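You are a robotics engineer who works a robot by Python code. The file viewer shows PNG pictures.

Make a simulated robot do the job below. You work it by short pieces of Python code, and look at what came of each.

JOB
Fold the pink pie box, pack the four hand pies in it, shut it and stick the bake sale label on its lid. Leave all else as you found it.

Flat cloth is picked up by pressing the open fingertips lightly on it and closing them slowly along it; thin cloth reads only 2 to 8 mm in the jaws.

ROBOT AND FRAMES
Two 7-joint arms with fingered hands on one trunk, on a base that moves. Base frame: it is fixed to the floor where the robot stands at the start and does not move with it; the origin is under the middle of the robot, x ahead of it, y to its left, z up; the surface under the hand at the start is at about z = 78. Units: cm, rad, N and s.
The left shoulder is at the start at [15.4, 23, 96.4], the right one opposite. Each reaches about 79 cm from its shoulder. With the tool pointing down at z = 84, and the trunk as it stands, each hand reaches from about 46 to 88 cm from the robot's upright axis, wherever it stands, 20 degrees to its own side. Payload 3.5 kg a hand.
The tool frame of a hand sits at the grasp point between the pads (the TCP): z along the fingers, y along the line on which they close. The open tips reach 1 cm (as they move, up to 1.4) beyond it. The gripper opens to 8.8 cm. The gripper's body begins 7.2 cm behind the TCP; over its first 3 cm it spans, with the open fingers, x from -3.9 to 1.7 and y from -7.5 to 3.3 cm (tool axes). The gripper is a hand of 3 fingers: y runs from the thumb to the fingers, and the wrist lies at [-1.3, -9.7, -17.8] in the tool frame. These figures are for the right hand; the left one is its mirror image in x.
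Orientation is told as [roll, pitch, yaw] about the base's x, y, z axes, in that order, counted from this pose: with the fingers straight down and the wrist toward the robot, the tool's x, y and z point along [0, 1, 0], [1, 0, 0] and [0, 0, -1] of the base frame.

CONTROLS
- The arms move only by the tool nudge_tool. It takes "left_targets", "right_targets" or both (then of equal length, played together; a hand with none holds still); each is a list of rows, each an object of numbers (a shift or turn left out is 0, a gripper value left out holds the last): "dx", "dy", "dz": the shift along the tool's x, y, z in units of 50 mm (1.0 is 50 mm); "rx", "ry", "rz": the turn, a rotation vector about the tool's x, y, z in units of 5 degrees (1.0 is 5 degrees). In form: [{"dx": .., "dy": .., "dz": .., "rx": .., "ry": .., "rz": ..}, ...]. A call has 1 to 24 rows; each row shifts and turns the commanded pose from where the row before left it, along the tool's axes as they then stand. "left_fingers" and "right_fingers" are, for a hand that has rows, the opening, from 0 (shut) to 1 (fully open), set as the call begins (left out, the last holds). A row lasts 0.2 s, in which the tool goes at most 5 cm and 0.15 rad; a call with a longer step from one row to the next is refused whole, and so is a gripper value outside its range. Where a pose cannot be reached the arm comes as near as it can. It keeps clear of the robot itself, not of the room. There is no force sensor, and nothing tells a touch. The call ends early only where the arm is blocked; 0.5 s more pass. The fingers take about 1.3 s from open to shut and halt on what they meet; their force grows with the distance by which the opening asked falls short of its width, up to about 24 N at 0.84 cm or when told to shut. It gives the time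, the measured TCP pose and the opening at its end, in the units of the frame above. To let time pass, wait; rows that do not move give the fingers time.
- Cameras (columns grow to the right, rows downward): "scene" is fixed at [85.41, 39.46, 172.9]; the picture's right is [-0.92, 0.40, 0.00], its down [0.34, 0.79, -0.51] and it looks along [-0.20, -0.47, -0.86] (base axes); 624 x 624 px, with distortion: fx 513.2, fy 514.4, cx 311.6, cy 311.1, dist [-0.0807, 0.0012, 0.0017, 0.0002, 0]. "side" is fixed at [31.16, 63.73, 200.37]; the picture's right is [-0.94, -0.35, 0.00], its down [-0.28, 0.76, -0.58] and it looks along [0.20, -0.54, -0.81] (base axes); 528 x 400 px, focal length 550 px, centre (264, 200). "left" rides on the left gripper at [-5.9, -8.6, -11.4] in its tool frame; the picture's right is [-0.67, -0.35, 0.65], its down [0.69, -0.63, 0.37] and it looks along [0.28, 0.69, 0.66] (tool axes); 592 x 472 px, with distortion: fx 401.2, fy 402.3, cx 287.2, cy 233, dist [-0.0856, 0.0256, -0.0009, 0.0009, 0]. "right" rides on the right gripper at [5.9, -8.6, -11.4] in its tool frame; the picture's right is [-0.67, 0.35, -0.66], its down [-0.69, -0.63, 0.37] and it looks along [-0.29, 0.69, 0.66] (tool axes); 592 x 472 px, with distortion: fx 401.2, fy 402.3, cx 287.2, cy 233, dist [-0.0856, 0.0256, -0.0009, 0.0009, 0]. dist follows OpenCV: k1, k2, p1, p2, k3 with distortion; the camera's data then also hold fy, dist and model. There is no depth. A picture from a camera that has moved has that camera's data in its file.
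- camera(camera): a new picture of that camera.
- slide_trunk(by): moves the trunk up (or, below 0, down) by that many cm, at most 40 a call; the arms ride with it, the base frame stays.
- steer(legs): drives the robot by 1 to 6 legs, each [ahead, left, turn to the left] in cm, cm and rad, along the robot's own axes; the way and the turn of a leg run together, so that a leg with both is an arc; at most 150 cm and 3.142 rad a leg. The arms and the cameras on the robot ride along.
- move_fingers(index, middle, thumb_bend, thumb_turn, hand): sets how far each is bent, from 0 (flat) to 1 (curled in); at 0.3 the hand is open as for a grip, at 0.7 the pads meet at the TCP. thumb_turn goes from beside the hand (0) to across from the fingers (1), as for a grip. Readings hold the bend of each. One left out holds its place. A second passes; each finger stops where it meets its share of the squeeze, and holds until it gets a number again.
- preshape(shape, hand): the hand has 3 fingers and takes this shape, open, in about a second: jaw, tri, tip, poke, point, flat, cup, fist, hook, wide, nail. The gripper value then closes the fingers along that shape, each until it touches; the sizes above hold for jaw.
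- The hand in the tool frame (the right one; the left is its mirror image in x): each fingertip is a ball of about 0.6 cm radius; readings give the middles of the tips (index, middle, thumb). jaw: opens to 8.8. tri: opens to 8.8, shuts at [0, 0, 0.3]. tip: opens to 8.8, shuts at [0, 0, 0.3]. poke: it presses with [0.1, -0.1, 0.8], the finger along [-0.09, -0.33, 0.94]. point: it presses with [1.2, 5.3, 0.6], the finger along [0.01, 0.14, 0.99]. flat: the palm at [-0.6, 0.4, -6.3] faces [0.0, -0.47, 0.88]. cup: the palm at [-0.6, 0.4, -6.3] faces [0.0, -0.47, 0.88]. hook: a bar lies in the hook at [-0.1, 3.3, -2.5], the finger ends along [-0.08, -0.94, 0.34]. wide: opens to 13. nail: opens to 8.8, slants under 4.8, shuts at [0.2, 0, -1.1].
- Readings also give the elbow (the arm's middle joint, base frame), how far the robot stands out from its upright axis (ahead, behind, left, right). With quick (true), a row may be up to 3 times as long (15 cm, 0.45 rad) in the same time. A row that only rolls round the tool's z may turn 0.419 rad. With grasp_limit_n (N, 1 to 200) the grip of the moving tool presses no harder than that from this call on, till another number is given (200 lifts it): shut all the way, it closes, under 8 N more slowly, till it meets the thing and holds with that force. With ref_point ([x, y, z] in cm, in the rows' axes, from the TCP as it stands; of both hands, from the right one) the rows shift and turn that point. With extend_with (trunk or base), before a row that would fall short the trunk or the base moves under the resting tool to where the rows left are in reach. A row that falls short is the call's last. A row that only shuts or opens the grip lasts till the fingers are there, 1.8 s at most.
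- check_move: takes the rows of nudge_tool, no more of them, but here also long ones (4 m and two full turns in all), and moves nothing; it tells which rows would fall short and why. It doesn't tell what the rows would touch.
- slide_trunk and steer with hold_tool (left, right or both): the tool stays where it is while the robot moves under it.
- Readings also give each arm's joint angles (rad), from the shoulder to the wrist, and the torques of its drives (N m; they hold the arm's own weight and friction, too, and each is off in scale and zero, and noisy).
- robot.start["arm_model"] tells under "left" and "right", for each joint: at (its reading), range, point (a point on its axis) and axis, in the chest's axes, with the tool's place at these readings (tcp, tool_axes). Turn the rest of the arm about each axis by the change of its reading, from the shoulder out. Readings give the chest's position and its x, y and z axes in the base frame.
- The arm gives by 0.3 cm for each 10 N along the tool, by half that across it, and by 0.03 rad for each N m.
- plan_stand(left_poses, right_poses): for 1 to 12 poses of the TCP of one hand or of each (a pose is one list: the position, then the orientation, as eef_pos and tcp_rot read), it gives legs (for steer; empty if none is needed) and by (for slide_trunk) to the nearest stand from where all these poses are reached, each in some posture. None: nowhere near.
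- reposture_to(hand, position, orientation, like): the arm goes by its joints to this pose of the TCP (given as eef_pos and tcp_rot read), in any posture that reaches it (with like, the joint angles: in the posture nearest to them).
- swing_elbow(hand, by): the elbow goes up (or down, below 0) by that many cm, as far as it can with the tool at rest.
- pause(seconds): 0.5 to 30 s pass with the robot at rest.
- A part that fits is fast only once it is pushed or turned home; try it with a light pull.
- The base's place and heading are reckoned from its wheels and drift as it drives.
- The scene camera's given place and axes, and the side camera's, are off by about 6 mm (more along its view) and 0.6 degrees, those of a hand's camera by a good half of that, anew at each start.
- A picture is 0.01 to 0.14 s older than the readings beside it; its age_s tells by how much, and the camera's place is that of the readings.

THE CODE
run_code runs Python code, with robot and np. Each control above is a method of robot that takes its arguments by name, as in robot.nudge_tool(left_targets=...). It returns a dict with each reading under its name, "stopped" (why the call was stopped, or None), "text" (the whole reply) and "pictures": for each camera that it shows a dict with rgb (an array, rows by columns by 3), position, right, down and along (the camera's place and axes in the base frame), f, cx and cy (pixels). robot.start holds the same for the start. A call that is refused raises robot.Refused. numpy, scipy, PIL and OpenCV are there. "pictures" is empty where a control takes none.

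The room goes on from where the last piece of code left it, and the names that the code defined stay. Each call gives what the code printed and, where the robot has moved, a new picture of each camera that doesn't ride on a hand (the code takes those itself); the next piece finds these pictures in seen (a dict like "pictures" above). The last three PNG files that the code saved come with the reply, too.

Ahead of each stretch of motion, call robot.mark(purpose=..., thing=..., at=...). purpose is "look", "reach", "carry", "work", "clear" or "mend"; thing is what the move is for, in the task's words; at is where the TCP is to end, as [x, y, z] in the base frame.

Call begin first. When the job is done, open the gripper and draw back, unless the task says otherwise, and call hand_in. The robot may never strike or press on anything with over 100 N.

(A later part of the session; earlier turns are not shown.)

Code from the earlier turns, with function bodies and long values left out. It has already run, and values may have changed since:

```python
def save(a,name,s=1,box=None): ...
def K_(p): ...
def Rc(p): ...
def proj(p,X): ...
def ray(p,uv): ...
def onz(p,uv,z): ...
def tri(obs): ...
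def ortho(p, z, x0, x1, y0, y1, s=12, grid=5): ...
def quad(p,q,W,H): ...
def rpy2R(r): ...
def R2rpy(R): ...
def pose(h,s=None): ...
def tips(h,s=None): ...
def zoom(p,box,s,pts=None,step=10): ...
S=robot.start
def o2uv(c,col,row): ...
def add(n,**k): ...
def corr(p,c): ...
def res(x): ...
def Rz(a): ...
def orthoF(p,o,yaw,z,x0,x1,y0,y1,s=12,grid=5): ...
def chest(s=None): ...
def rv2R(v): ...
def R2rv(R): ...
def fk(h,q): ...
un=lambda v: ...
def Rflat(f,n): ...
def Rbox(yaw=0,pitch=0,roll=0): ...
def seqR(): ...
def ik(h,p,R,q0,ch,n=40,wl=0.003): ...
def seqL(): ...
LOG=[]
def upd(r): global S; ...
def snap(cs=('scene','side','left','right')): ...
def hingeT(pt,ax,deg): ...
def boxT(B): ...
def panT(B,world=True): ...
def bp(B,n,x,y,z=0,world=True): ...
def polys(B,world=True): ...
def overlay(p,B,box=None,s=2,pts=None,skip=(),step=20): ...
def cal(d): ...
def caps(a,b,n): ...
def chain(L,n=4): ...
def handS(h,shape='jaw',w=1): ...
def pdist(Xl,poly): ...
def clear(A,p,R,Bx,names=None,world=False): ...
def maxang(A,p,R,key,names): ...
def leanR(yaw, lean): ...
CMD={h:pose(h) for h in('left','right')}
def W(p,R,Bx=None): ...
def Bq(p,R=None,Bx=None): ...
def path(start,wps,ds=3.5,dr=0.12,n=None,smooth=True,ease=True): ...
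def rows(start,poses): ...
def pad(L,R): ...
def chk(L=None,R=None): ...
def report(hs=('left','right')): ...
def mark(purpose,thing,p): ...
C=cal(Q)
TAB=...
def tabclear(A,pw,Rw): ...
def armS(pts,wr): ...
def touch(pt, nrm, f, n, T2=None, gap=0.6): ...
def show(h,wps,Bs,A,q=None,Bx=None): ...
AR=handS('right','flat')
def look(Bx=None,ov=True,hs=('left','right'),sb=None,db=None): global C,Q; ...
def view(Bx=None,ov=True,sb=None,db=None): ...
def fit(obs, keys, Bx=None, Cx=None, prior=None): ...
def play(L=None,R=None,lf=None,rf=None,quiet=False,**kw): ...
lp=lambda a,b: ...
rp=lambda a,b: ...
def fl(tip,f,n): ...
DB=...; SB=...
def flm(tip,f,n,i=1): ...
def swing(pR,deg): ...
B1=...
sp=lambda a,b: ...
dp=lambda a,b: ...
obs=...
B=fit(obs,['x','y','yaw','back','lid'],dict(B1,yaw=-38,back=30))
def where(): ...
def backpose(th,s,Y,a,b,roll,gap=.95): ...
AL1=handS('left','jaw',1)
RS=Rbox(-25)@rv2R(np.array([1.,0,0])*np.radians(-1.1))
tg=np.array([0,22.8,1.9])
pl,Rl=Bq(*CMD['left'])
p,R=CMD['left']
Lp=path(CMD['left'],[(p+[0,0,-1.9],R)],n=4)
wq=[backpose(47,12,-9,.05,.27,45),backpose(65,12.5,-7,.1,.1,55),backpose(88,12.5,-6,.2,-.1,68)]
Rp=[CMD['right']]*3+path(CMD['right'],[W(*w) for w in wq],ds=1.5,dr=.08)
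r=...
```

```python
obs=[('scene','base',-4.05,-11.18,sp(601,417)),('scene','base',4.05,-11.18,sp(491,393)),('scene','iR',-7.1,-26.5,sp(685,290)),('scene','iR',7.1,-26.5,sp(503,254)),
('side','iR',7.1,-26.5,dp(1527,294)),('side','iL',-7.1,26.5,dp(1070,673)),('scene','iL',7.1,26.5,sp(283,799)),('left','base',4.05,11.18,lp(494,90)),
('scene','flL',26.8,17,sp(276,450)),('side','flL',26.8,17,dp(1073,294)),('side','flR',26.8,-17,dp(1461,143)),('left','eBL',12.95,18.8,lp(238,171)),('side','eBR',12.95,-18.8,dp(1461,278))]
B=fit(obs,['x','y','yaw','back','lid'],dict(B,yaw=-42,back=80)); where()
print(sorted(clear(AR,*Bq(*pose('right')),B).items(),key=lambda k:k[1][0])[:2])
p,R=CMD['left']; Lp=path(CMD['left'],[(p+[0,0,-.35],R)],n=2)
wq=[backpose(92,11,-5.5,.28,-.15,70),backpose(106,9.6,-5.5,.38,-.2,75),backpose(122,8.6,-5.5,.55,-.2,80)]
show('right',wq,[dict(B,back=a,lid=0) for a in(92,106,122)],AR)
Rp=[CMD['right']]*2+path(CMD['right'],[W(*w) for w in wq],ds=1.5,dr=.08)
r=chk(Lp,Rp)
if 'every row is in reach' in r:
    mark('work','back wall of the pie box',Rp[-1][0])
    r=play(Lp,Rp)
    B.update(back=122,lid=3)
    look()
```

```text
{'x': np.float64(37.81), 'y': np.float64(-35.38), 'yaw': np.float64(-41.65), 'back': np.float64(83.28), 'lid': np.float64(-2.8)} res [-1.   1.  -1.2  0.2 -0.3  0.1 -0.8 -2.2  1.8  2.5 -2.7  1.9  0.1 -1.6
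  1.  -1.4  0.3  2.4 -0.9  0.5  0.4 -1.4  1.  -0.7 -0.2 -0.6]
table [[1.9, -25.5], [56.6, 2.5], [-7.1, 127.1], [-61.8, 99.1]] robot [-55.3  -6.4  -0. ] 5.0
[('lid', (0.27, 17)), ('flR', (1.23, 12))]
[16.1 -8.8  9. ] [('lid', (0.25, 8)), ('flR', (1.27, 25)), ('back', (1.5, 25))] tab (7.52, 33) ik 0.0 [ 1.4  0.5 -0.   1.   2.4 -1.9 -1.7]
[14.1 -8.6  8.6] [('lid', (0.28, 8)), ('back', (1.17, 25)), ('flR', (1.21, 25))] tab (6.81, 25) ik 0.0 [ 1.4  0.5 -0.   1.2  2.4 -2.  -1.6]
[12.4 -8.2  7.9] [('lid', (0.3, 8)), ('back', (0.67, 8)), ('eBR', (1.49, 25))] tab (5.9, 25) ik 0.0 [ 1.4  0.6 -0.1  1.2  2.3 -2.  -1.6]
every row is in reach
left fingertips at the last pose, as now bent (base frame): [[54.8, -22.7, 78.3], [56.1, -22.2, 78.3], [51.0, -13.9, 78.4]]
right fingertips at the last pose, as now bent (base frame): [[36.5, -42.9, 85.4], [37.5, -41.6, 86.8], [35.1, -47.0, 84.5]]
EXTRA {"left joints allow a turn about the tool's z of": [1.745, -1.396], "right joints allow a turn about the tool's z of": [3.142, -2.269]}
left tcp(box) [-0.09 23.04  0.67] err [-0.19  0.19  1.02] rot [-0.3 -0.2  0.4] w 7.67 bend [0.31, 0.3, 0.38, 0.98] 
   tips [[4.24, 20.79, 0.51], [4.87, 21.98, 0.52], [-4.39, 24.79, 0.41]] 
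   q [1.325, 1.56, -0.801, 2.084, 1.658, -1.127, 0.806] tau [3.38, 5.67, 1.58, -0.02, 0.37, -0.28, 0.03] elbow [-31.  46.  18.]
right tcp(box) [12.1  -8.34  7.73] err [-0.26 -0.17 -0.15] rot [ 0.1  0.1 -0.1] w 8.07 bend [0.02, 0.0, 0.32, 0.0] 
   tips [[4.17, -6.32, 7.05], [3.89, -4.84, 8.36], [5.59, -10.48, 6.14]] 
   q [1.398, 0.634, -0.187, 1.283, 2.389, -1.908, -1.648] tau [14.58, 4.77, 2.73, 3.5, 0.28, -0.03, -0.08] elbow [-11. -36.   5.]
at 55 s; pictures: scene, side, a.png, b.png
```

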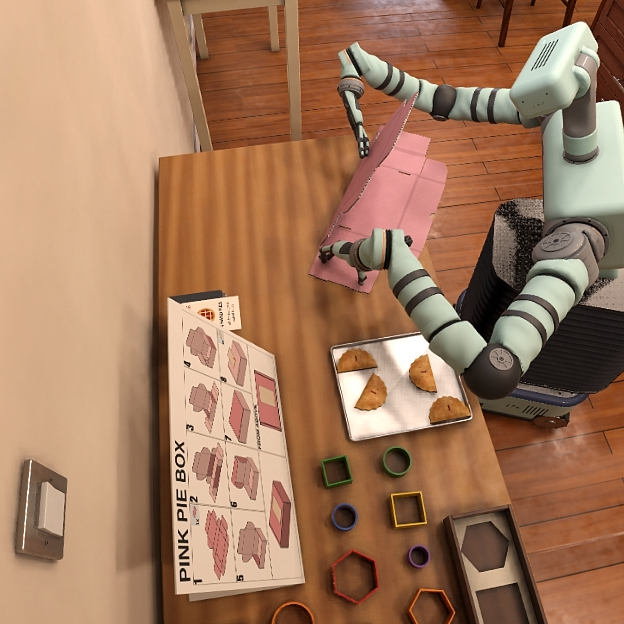

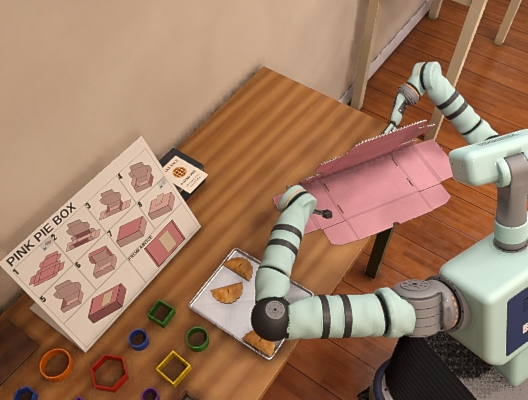

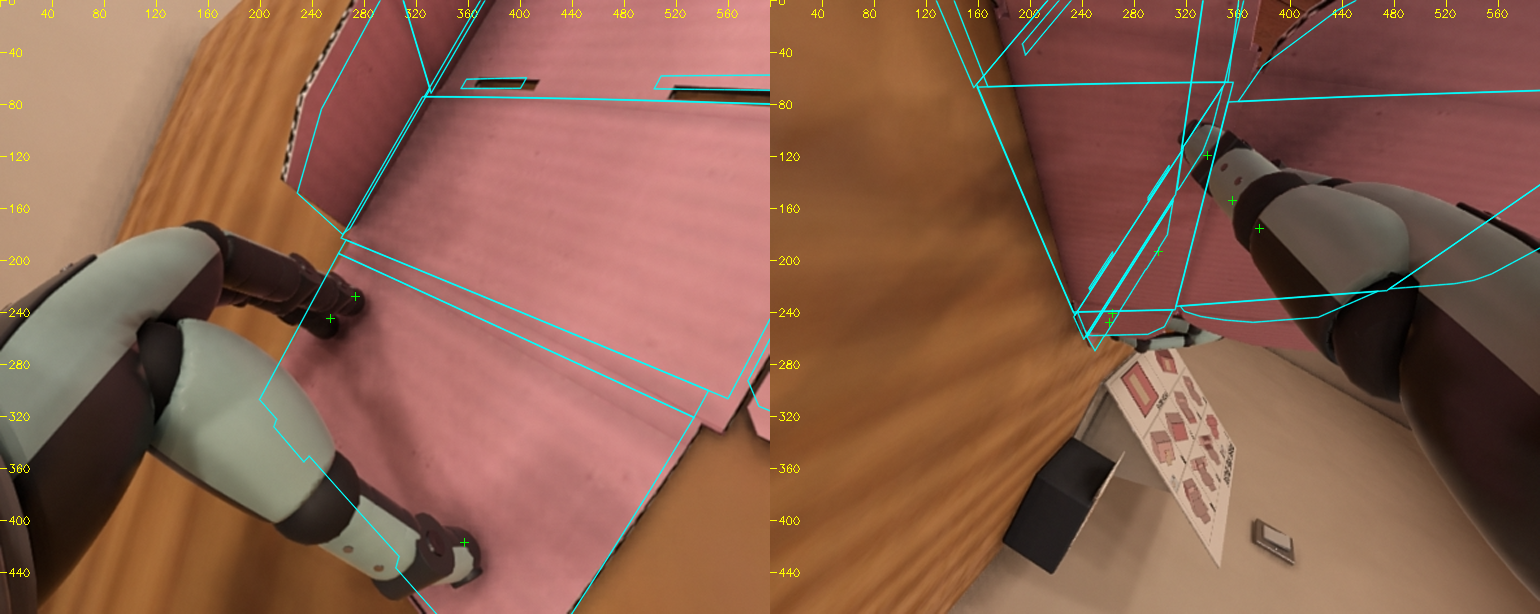

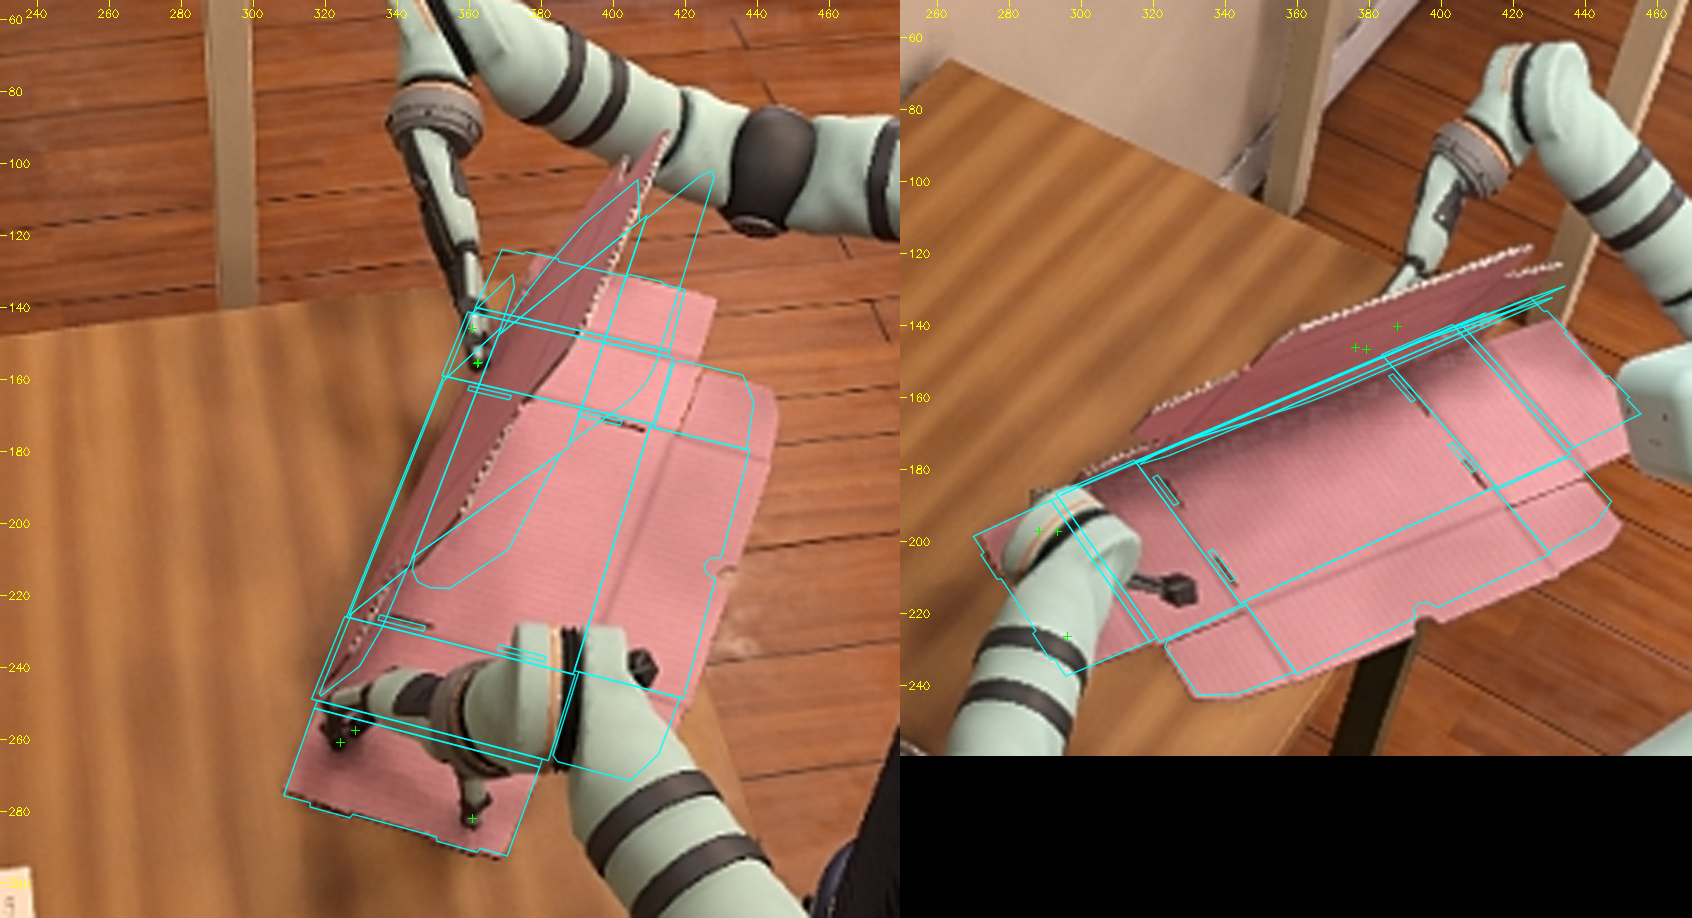

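```python
obs=[('scene','base',-4.05,-11.18,sp(625,427)),('scene','iR',-7.1,-26.5,sp(716,300)),('scene','iL',-7.1,26.5,sp(502,858)),
('side','iR',7.1,-26.5,dp(1556,319)),('scene','iL',7.1,26.5,sp(283,793)),('left','base',4.05,11.18,lp(507,86)),('side','base',-4.05,11.18,dp(1228,567)),('side','base',-4.05,-11.18,dp(1476,473)),
('side','flL',26.8,17,dp(1153,412)),('side','flR',26.8,-17,dp(1562,264)),('scene','flR',26.8,-17,sp(627,157)),('left','eBL',12.95,18.8,lp(283,179))]
B=fit(obs,['x','y','yaw','back','lid'],dict(B,yaw=-45,back=111)); where()
pc,Rc_=Bq(*pose('right')); print(Bq(tips('right')),sorted(clear(AR,pc,Rc_,B).items(),key=lambda k:k[1][0])[:2])
wq=[backpose(120,8.2,-5,.55,-.2,80),backpose(136,8,-5,.75,-.2,80),backpose(152,8,-5,.9,-.2,78)]
Rp=path(CMD['right'],[W(*w) for w in wq],ds=1.3,dr=.09)
mark('work','back wall of the pie box',Rp[-1][0])
r=play(None,Rp)
B.update(back=152,lid=3)
look()
```

```text
{'x': np.float64(36.89), 'y': np.float64(-34.59), 'yaw': np.float64(-44.62), 'back': np.float64(113.43), 'lid': np.float64(1.08)} res [-1.1 -0.3  0.6  0.5  0.3  1.  -1.7 -0.9  0.  -1.6  0.5 -2.6 -2.5  3.2
 -1.6  0.8 -1.3  1.   0.3 -0.7  0.7 -0.8  0.7 -1.4]
table [[4.4, -25.2], [57.6, 5.5], [-12.5, 126.7], [-65.7, 95.9]] robot [-53.6  -9.1  -0. ] 8.0
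[[  5.69389059  -6.01792484   7.05118348]
 [  5.34090452  -4.55238596   8.36057136]
 [  7.33473209 -10.09873166   6.14478686]] [('lid', (0.22, 8)), ('back', (0.29, 8))]
EXTRA {"right joints allow a turn about the tool's z of": [2.443, -4.014]}
left tcp(box) [-0.1  23.06  0.65] err [-0.23  0.15  1.  ] rot [-0.4 -0.3  0. ] w 7.68 bend [0.31, 0.3, 0.38, 0.97] 
   tips [[4.32, 21.01, 0.5], [5.01, 22.29, 0.52], [-4.62, 24.6, 0.51]] 
   q [1.323, 1.56, -0.799, 2.082, 1.66, -1.124, 0.799] tau [3.96, 5.86, 1.92, -0.03, 0.3, -0.22, 0.19] elbow [-33.  45.  18.]
right tcp(box) [ 8.87 -8.58  6.44] err [-0.17 -0.23  0.05] rot [ 0.1  0.2 -0.1] w 8.07 bend [0.0, 0.0, 0.32, 0.0] 
   tips [[1.0, -5.84, 4.86], [1.3, -4.23, 5.3], [2.26, -10.46, 4.94]] 
   q [1.344, 0.766, -0.319, 1.705, 2.154, -1.829, -1.297] tau [9.57, 4.46, 1.57, 2.8, 0.24, -0.46, -0.19] elbow [ -9. -40.   5.]
at 59 s; pictures: scene, side, a.png, b.png
```

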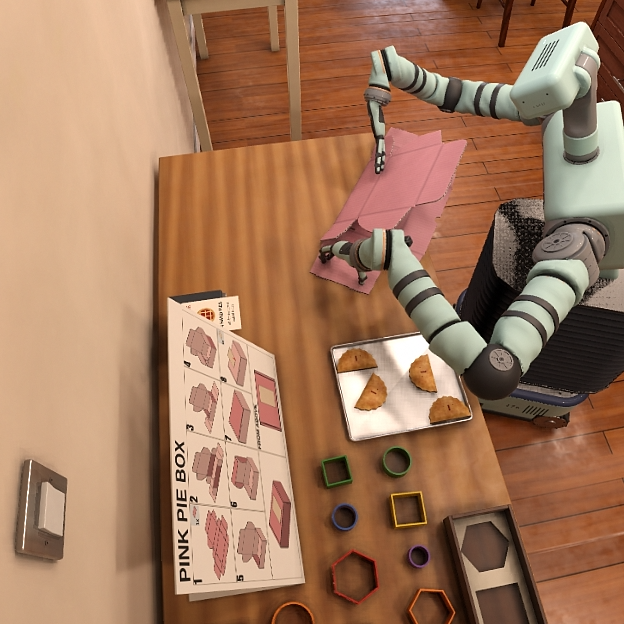

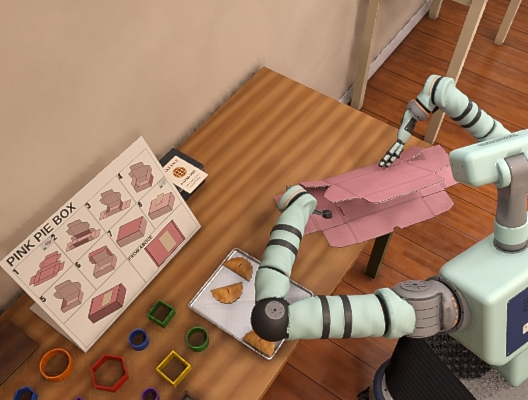

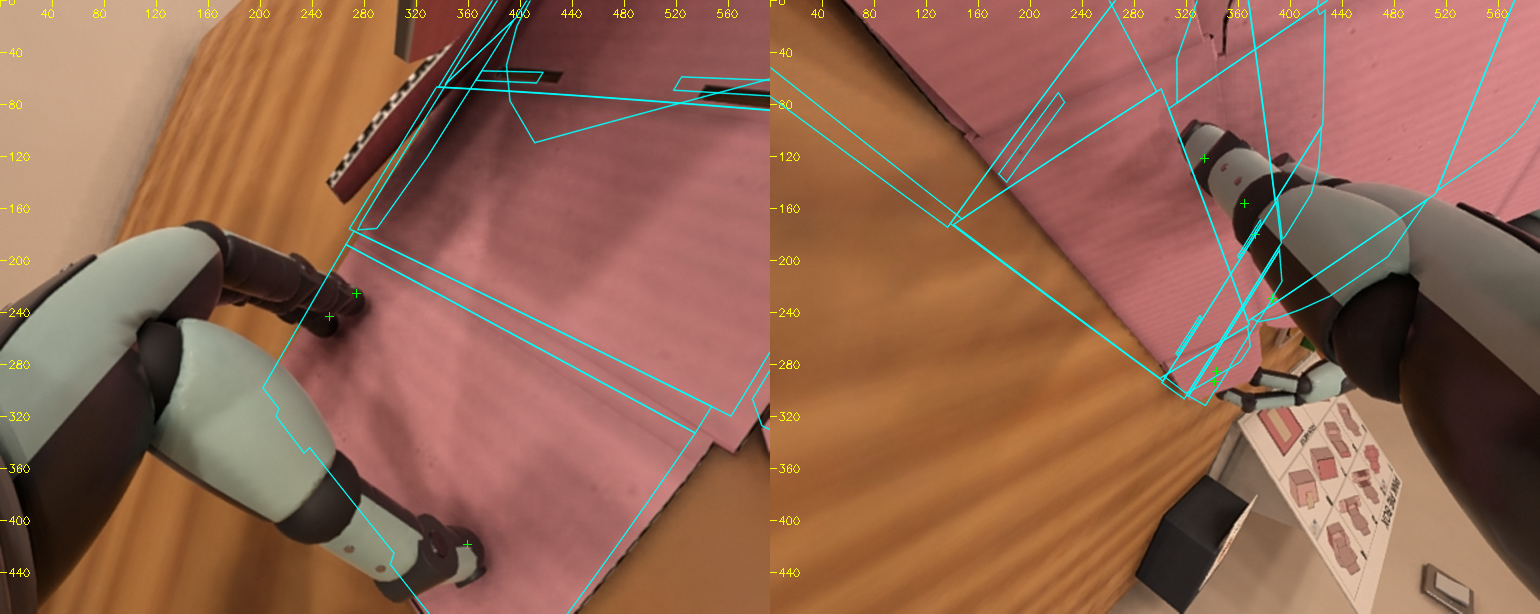

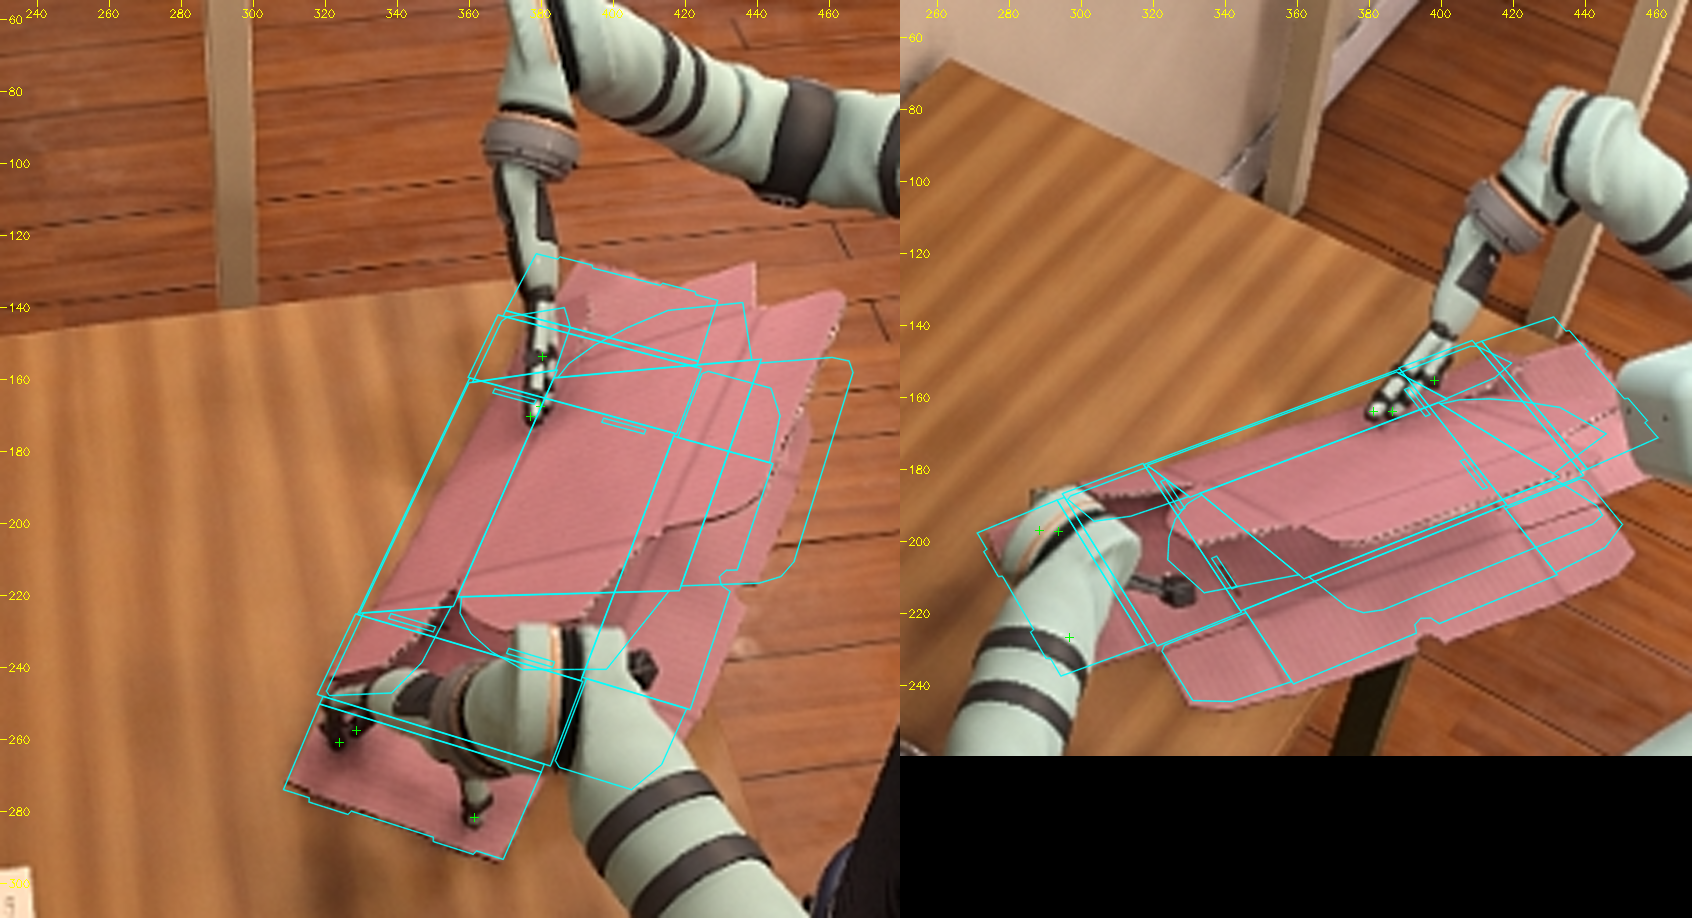

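```python
obs=[('scene','iL',-7.1,26.5,sp(499,860)),('scene','iL',7.1,26.5,sp(284,786)),('scene','iR',7.1,-26.5,sp(581,261)),
('side','iR',7.1,-26.5,dp(1588,343)),('left','base',4.05,11.18,lp(527,75)),('side','base',-4.05,11.18,dp(1231,583)),('side','eFR',-12.95,-18.8,dp(1634,552)),
('side','flL',26.8,17,dp(1205,544)),('scene','flR',26.8,-17,sp(754,262)),('left','eBL',12.95,18.8,lp(329,180)),('scene','back',14.7,11.5,sp(455,590)),('side','back',14.7,11.5,dp(1187,486))]
B=fit(obs,['x','y','yaw','back','lid'],dict(B,yaw=-48,back=135)); where()
pc,Rc_=Bq(*pose('right')); print(Bq(tips('right')),sorted(clear(AR,pc,Rc_,B).items(),key=lambda k:k[1][0])[:2])
# gravity model for the right arm from earlier readings, to estimate the contact force
def regs(h,s):
    c,Rch=chest(s); p,R,pts,ax=fk(h,s[h+'_joint angles']); p=c+Rch@p; pts=c+pts@Rch.T; ax=ax@Rch.T; R=Rch@R
    wr=p+R@[(-1.3 if h=='right' else 1.3),-9.7,-17.8]
    ms=[(pts[1]*.5+pts[3]*.5,3),(pts[3],4),(wr,5),(p+R@[0,-4,-9],7)]
    G=np.array([[np.cross(X-pts[j],[0,0,9.81])@ax[j]/100 if j<k else 0 for X,k in ms] for j in range(7)])
    return G,p,R,pts,ax
def force(h,s,m,pt=None):
    G,p,R,pts,ax=regs(h,s); pt=p if pt is None else pt
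    Jt=np.cross(ax,pt-pts)/100; w=1/np.array([1.2,1.2,.9,.5,.15,.15,.06])
    return np.linalg.lstsq(Jt*w[:,None],(np.array(s[h+'_joint torques'])-G@m)*w,rcond=None)[0]
w=1/np.array([1.2,1.2,.9,.5,.15,.15,.06])
free=[robot.start]+LOG[:-3]
mR=np.linalg.lstsq(np.vstack([regs('right',s)[0]*w[:,None] for s in free]),np.concatenate([np.array(s['right_joint torques'])*w for s in free]),rcond=None)[0]; print(mR)
for s in LOG: print(s['time'],(force('right',s,mR,tips('right',s)[0])@boxT(B)[:3,:3]).round(1))
view()
```

```text
{'x': np.float64(35.66), 'y': np.float64(-33.53), 'yaw': np.float64(-48.21), 'back': np.float64(134.96), 'lid': np.float64(9.78)} res [ 0.8  1.8  1.2 -2.  -1.1 -0.2 -3.7 -0.3  2.2 -2.1 -1.5 -0.4  0.9  1.4
 -7.  -0.1  1.1  1.   6.3  4.8 -2.6 -4.2  3.3 -4.9]
table [[7.6, -24.7], [58.8, 9.4], [-18.7, 125.8], [-69.9, 91.8]] robot [-51.4 -12.3  -0. ] 11.6
[[  2.97654576  -5.54683853   4.86294803]
 [  3.16652166  -3.91922434   5.30041939]
 [  4.51659874 -10.08030216   4.93873993]] [('back', (-0.64, 8)), ('lid', (-0.14, 8))]
[0.93860422 1.814074   1.3072233  0.54043543]
2.5 [ 0.7  0.3 -1.3]
3.4 [ 0.4  0.1 -0.4]
7.5 [-0.7 -0.2  0.1]
8.5 [-0.8  0.1 -0.1]
10.2 [-0.6  0.1  0.1]
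13.1 [-1.1  0.8  1.4]
16.6 [-2.3 -1.4  0.4]
18.2 [-2.   0.5 -0.7]
20.7 [-0.4 -0.3  0.1]
23.2 [-0.4  1.4 -0.6]
26.7 [-1.5  0.4 -0.5]
31.0 [-0.4  0.3 -0. ]
33.7 [ 0.   1.6 -0.2]
38.4 [-0.1  0.6 -0.5]
41.5 [-0.1 -0.1  0. ]
45.5 [-0.8  0.5 -0.1]
52.5 [-1.8  0.3 -2.2]
57.0 [-4.   1.5 -7.5]
at 59 s; pictures: a.png, b.png
```

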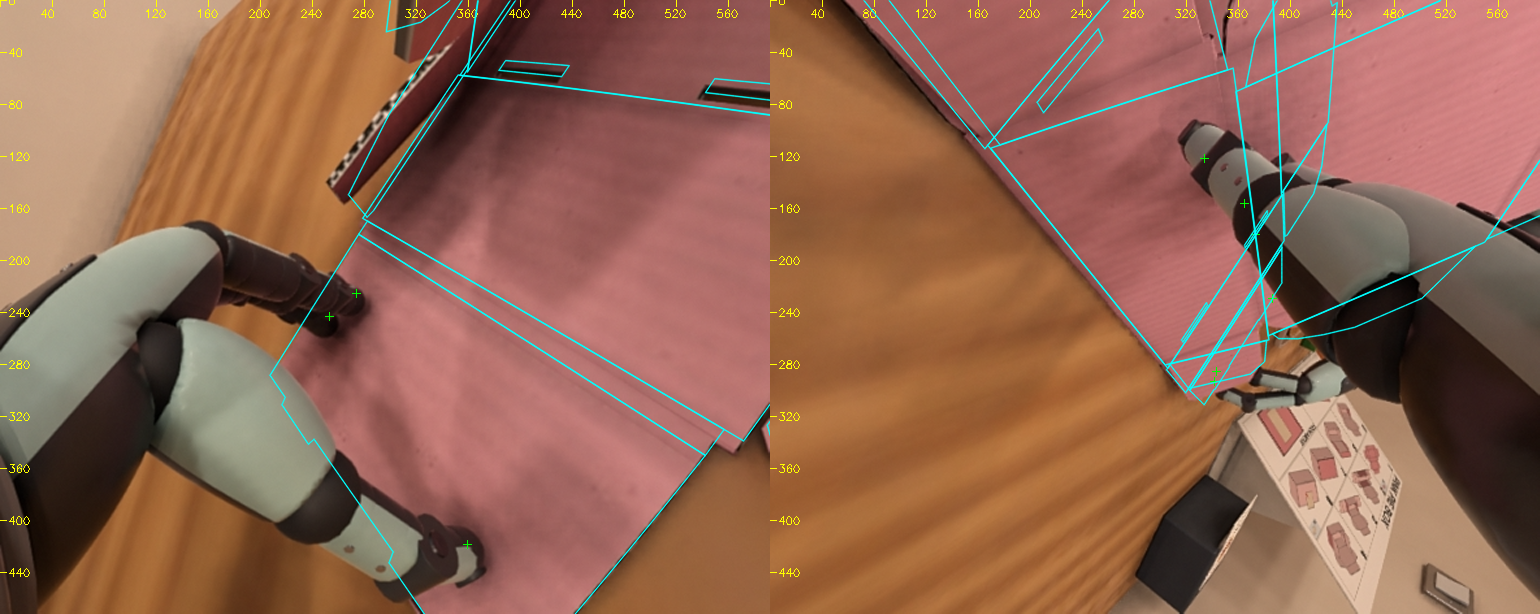

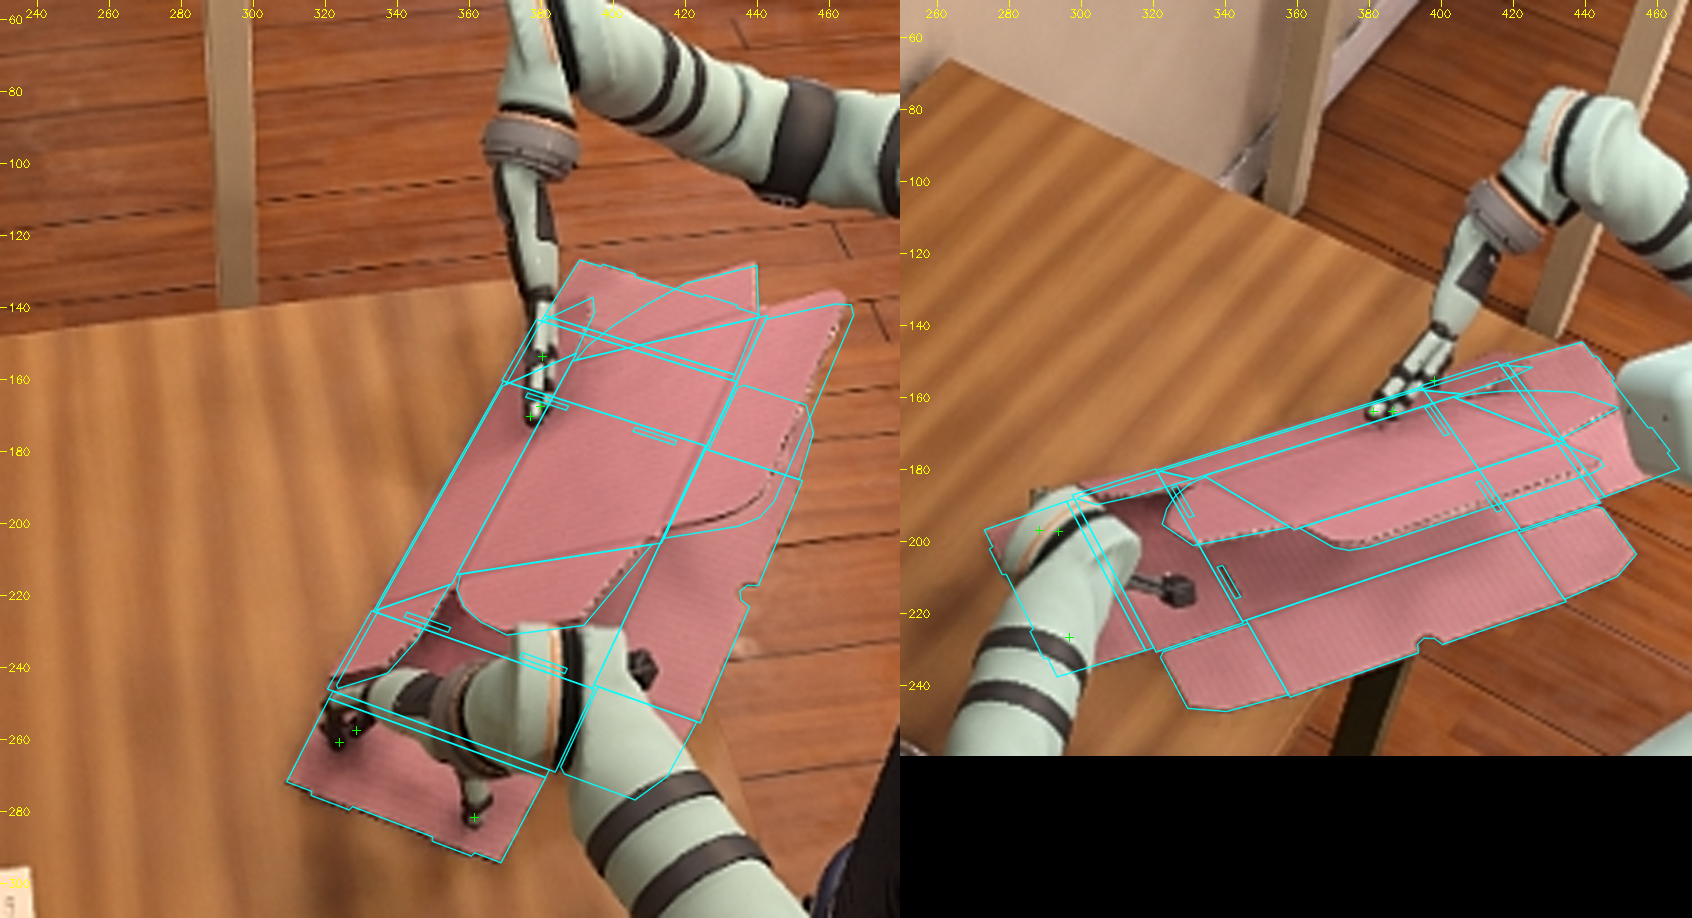

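```python
wq=[backpose(120,6.8,-5.5,.7,-.2,80,gap=1.1),backpose(95,6.8,-6,.4,-.2,75,gap=1.1),backpose(70,7,-7.5,.2,-.1,65,gap=1.1),backpose(50,8,-10,.1,0,55,gap=1.2)]
show('right',wq,[dict(B,back=a,lid=0) for a in(120,95,70,50)],AR)
Rp=path(CMD['right'],[W(*w) for w in wq],ds=1.8,dr=.11)
r=chk(None,Rp)
if 'every row is in reach' in r:
    mark('work','back wall of the pie box',Rp[-1][0])
    r=play(None,Rp)
    B.update(back=65,lid=0)
    look()
```

```text
[13.8 -7.4  6.2] [('back', (0.45, 8)), ('lid', (0.74, 8)), ('eBR', (2.05, 25))] tab (4.65, 25) ik 0.0 [ 1.3  0.6 -0.2  1.4  2.4 -1.9 -1.6]
[16.4 -8.5  5.5] [('back', (0.41, 8)), ('lid', (0.49, 17)), ('flR', (1.87, 4))] tab (3.83, 25) ik 0.0 [ 1.2  0.6 -0.   1.3  2.3 -1.9 -1.7]
[ 18.6 -10.9   3.1] [('lid', (0.37, 17)), ('back', (0.63, 8)), ('flR', (0.97, 14))] tab (2.25, 25) ik 0.0 [ 1.1  0.5  0.1  1.3  2.3 -1.8 -1.7]
[ 20.1 -14.1   0.8] [('lid', (0.44, 17)), ('flR', (0.5, 16)), ('back', (0.96, 8))] tab (1.02, 25) ik 0.0 [ 1.1  0.5  0.2  1.3  2.2 -1.7 -1.6]
every row is in reach
right fingertips at the last pose, as now bent (base frame): [[36.5, -50.5, 82.6], [38.1, -50.7, 84.1], [33.8, -52.6, 79.8]]
EXTRA {"right joints allow a turn about the tool's z of": [1.396, -6.283]}
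left tcp(box) [ 0.09 23.2   0.68] err [-0.21  0.1   1.03] rot [-0.4 -0.7  1. ] w 7.67 bend [0.31, 0.31, 0.38, 0.97] 
   tips [[4.66, 21.5, 0.56], [5.05, 22.8, 0.41], [-4.48, 24.36, 0.54]] 
   q [1.321, 1.562, -0.799, 2.089, 1.642, -1.124, 0.827] tau [3.81, 6.46, 1.81, 0.11, 0.17, -0.44, -0.38] elbow [-34.  43.  18.]
right tcp(box) [ 20.   -14.24   0.64] err [-0.12 -0.14 -0.13] rot [-0.2 -0.5  0.1] w 0.0 bend [0.0, 0.01, 0.32, 0.0] 
   tips [[13.3, -10.48, 4.12], [14.42, -9.58, 5.62], [13.01, -14.03, 1.34]] 
   q [1.038, 0.569, 0.086, 1.286, 2.337, -1.527, -1.695] tau [12.98, 6.29, 2.66, 4.45, 0.44, 0.36, 0.0] elbow [-10. -40.  -4.]
at 67 s; pictures: scene, side, a.png, b.png
```

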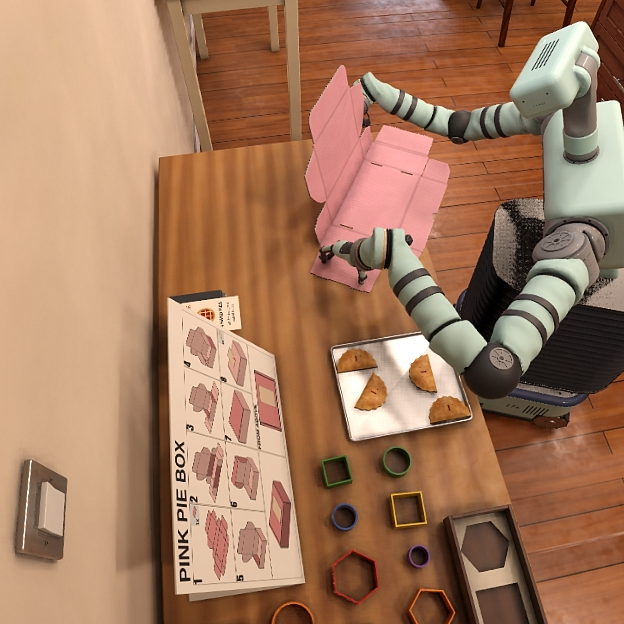

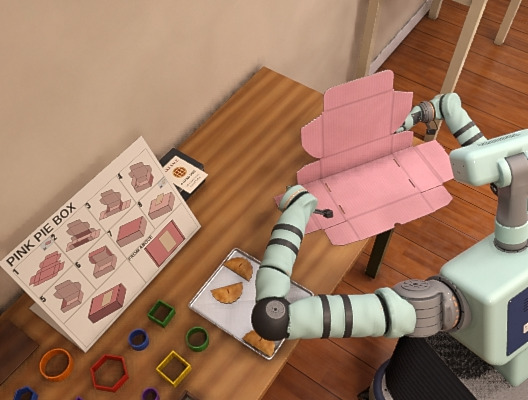

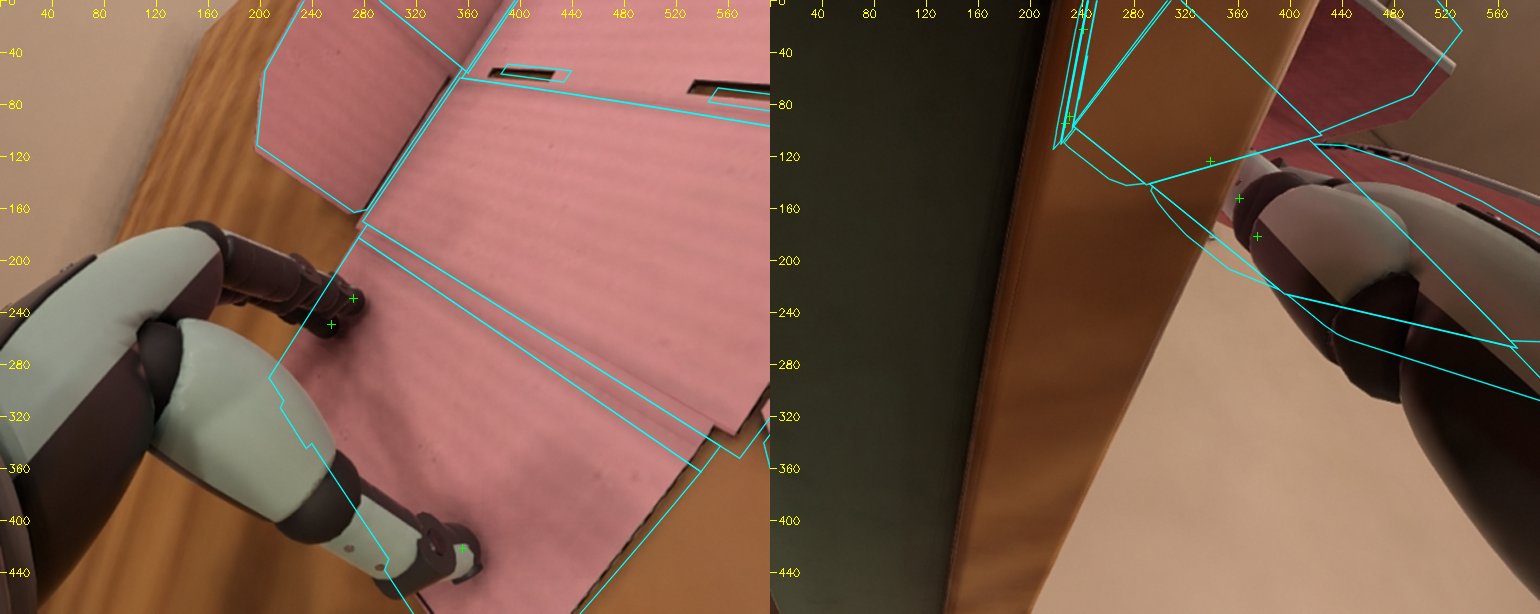

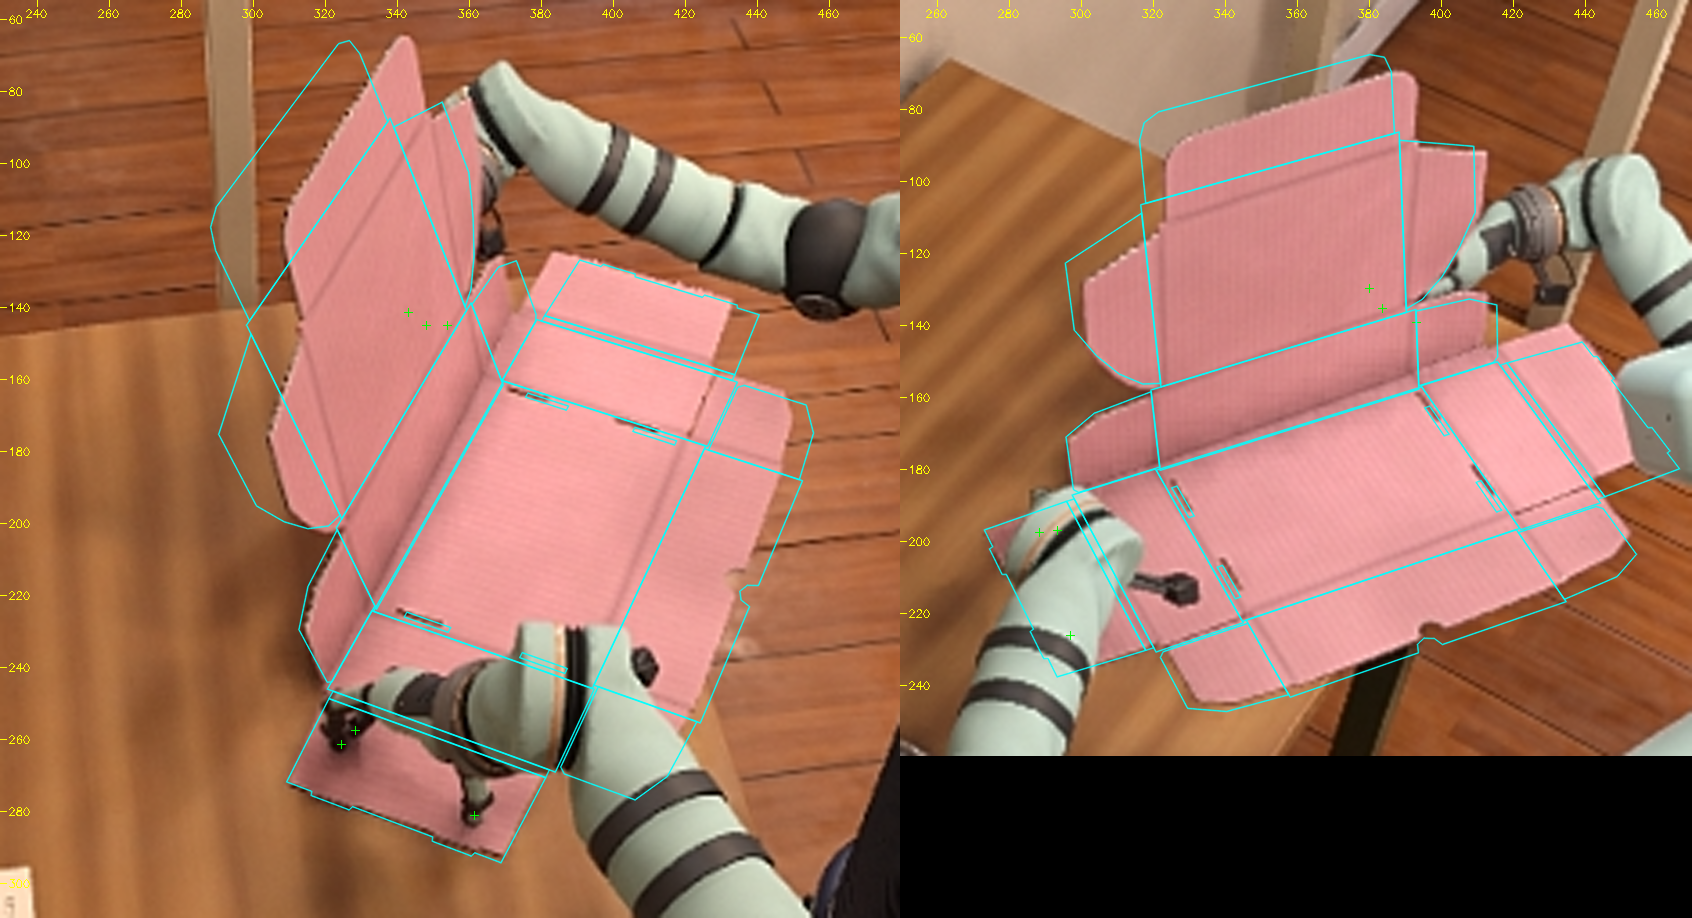

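```python
obs=[('scene','iL',7.1,26.5,sp(286,781)),('scene','iR',7.1,-26.5,sp(553,252)),('scene','iR',-7.1,-26.5,sp(731,304)),('scene','base',4.05,-11.18,sp(529,394)),('scene','base',-4.05,-11.18,sp(636,425)),('scene','base',4.05,11.18,sp(420,617)),
('side','iR',7.1,-26.5,dp(1567,323)),('left','base',4.05,11.18,lp(521,73)),('side','base',-4.05,11.18,dp(1229,575)),('side','base',4.05,11.18,dp(1179,496)),('side','base',-4.05,-11.18,dp(1483,480)),('side','base',4.05,-11.18,dp(1429,407)),
('side','flL',26.8,17,dp(1084,284)),('side','flR',26.8,-17,dp(1487,152)),('scene','flL',26.8,17,sp(269,438)),('left','eBL',12.95,18.8,lp(255,151)),('scene','eBL',12.95,18.8,sp(304,630)),('side','eBL',12.95,18.8,dp(1068,437)),('side','eBR',12.95,-18.8,dp(1487,294))]
B=fit(obs,['x','y','yaw','back','lid'],dict(B,yaw=-46,back=70)); where()
pc,Rc_=Bq(*pose('right')); print(Bq(tips('right')),sorted(clear(AR,pc,Rc_,B).items(),key=lambda k:k[1][0])[:2])
print(force('right',S,mR,tips('right')[0]))
view(); save(zoom(C['left'],(160,0,400,180),5),'c.png')
```

```text
{'x': np.float64(36.19), 'y': np.float64(-34.5), 'yaw': np.float64(-45.87), 'back': np.float64(74.05), 'lid': np.float64(5.04)} res [ 0.2  0.9 -0.4  0.7  1.  -0.8 -1.2  0.6 -0.4  0.7 -0.7  1.  -0.1  0.8
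  1.2 -1.   0.4 -0.4  0.5 -0.1 -0.2  0.3 -0.8  0.1 -1.3 -0.3  0.4 -0.3
  0.6  0.1 -0.8 -2.3 -0.2 -0.1 -0.8  0.9  0.7 -0.5]
table [[5.5, -24.7], [58.0, 7.3], [-14.7, 126.8], [-67.2, 94.8]] robot [-52.9  -9.9  -0. ] 9.3
[[ 11.79762575 -10.72022705   4.11517357]
 [ 12.9520814   -9.87182005   5.62143972]
 [ 11.3626496  -14.25887095   1.34061142]] [('back', (2.18, 8)), ('eBR', (2.22, 7))]
[ 0.67532778  0.44161535 -0.16714981]
at 67 s; pictures: a.png, b.png, c.png
```

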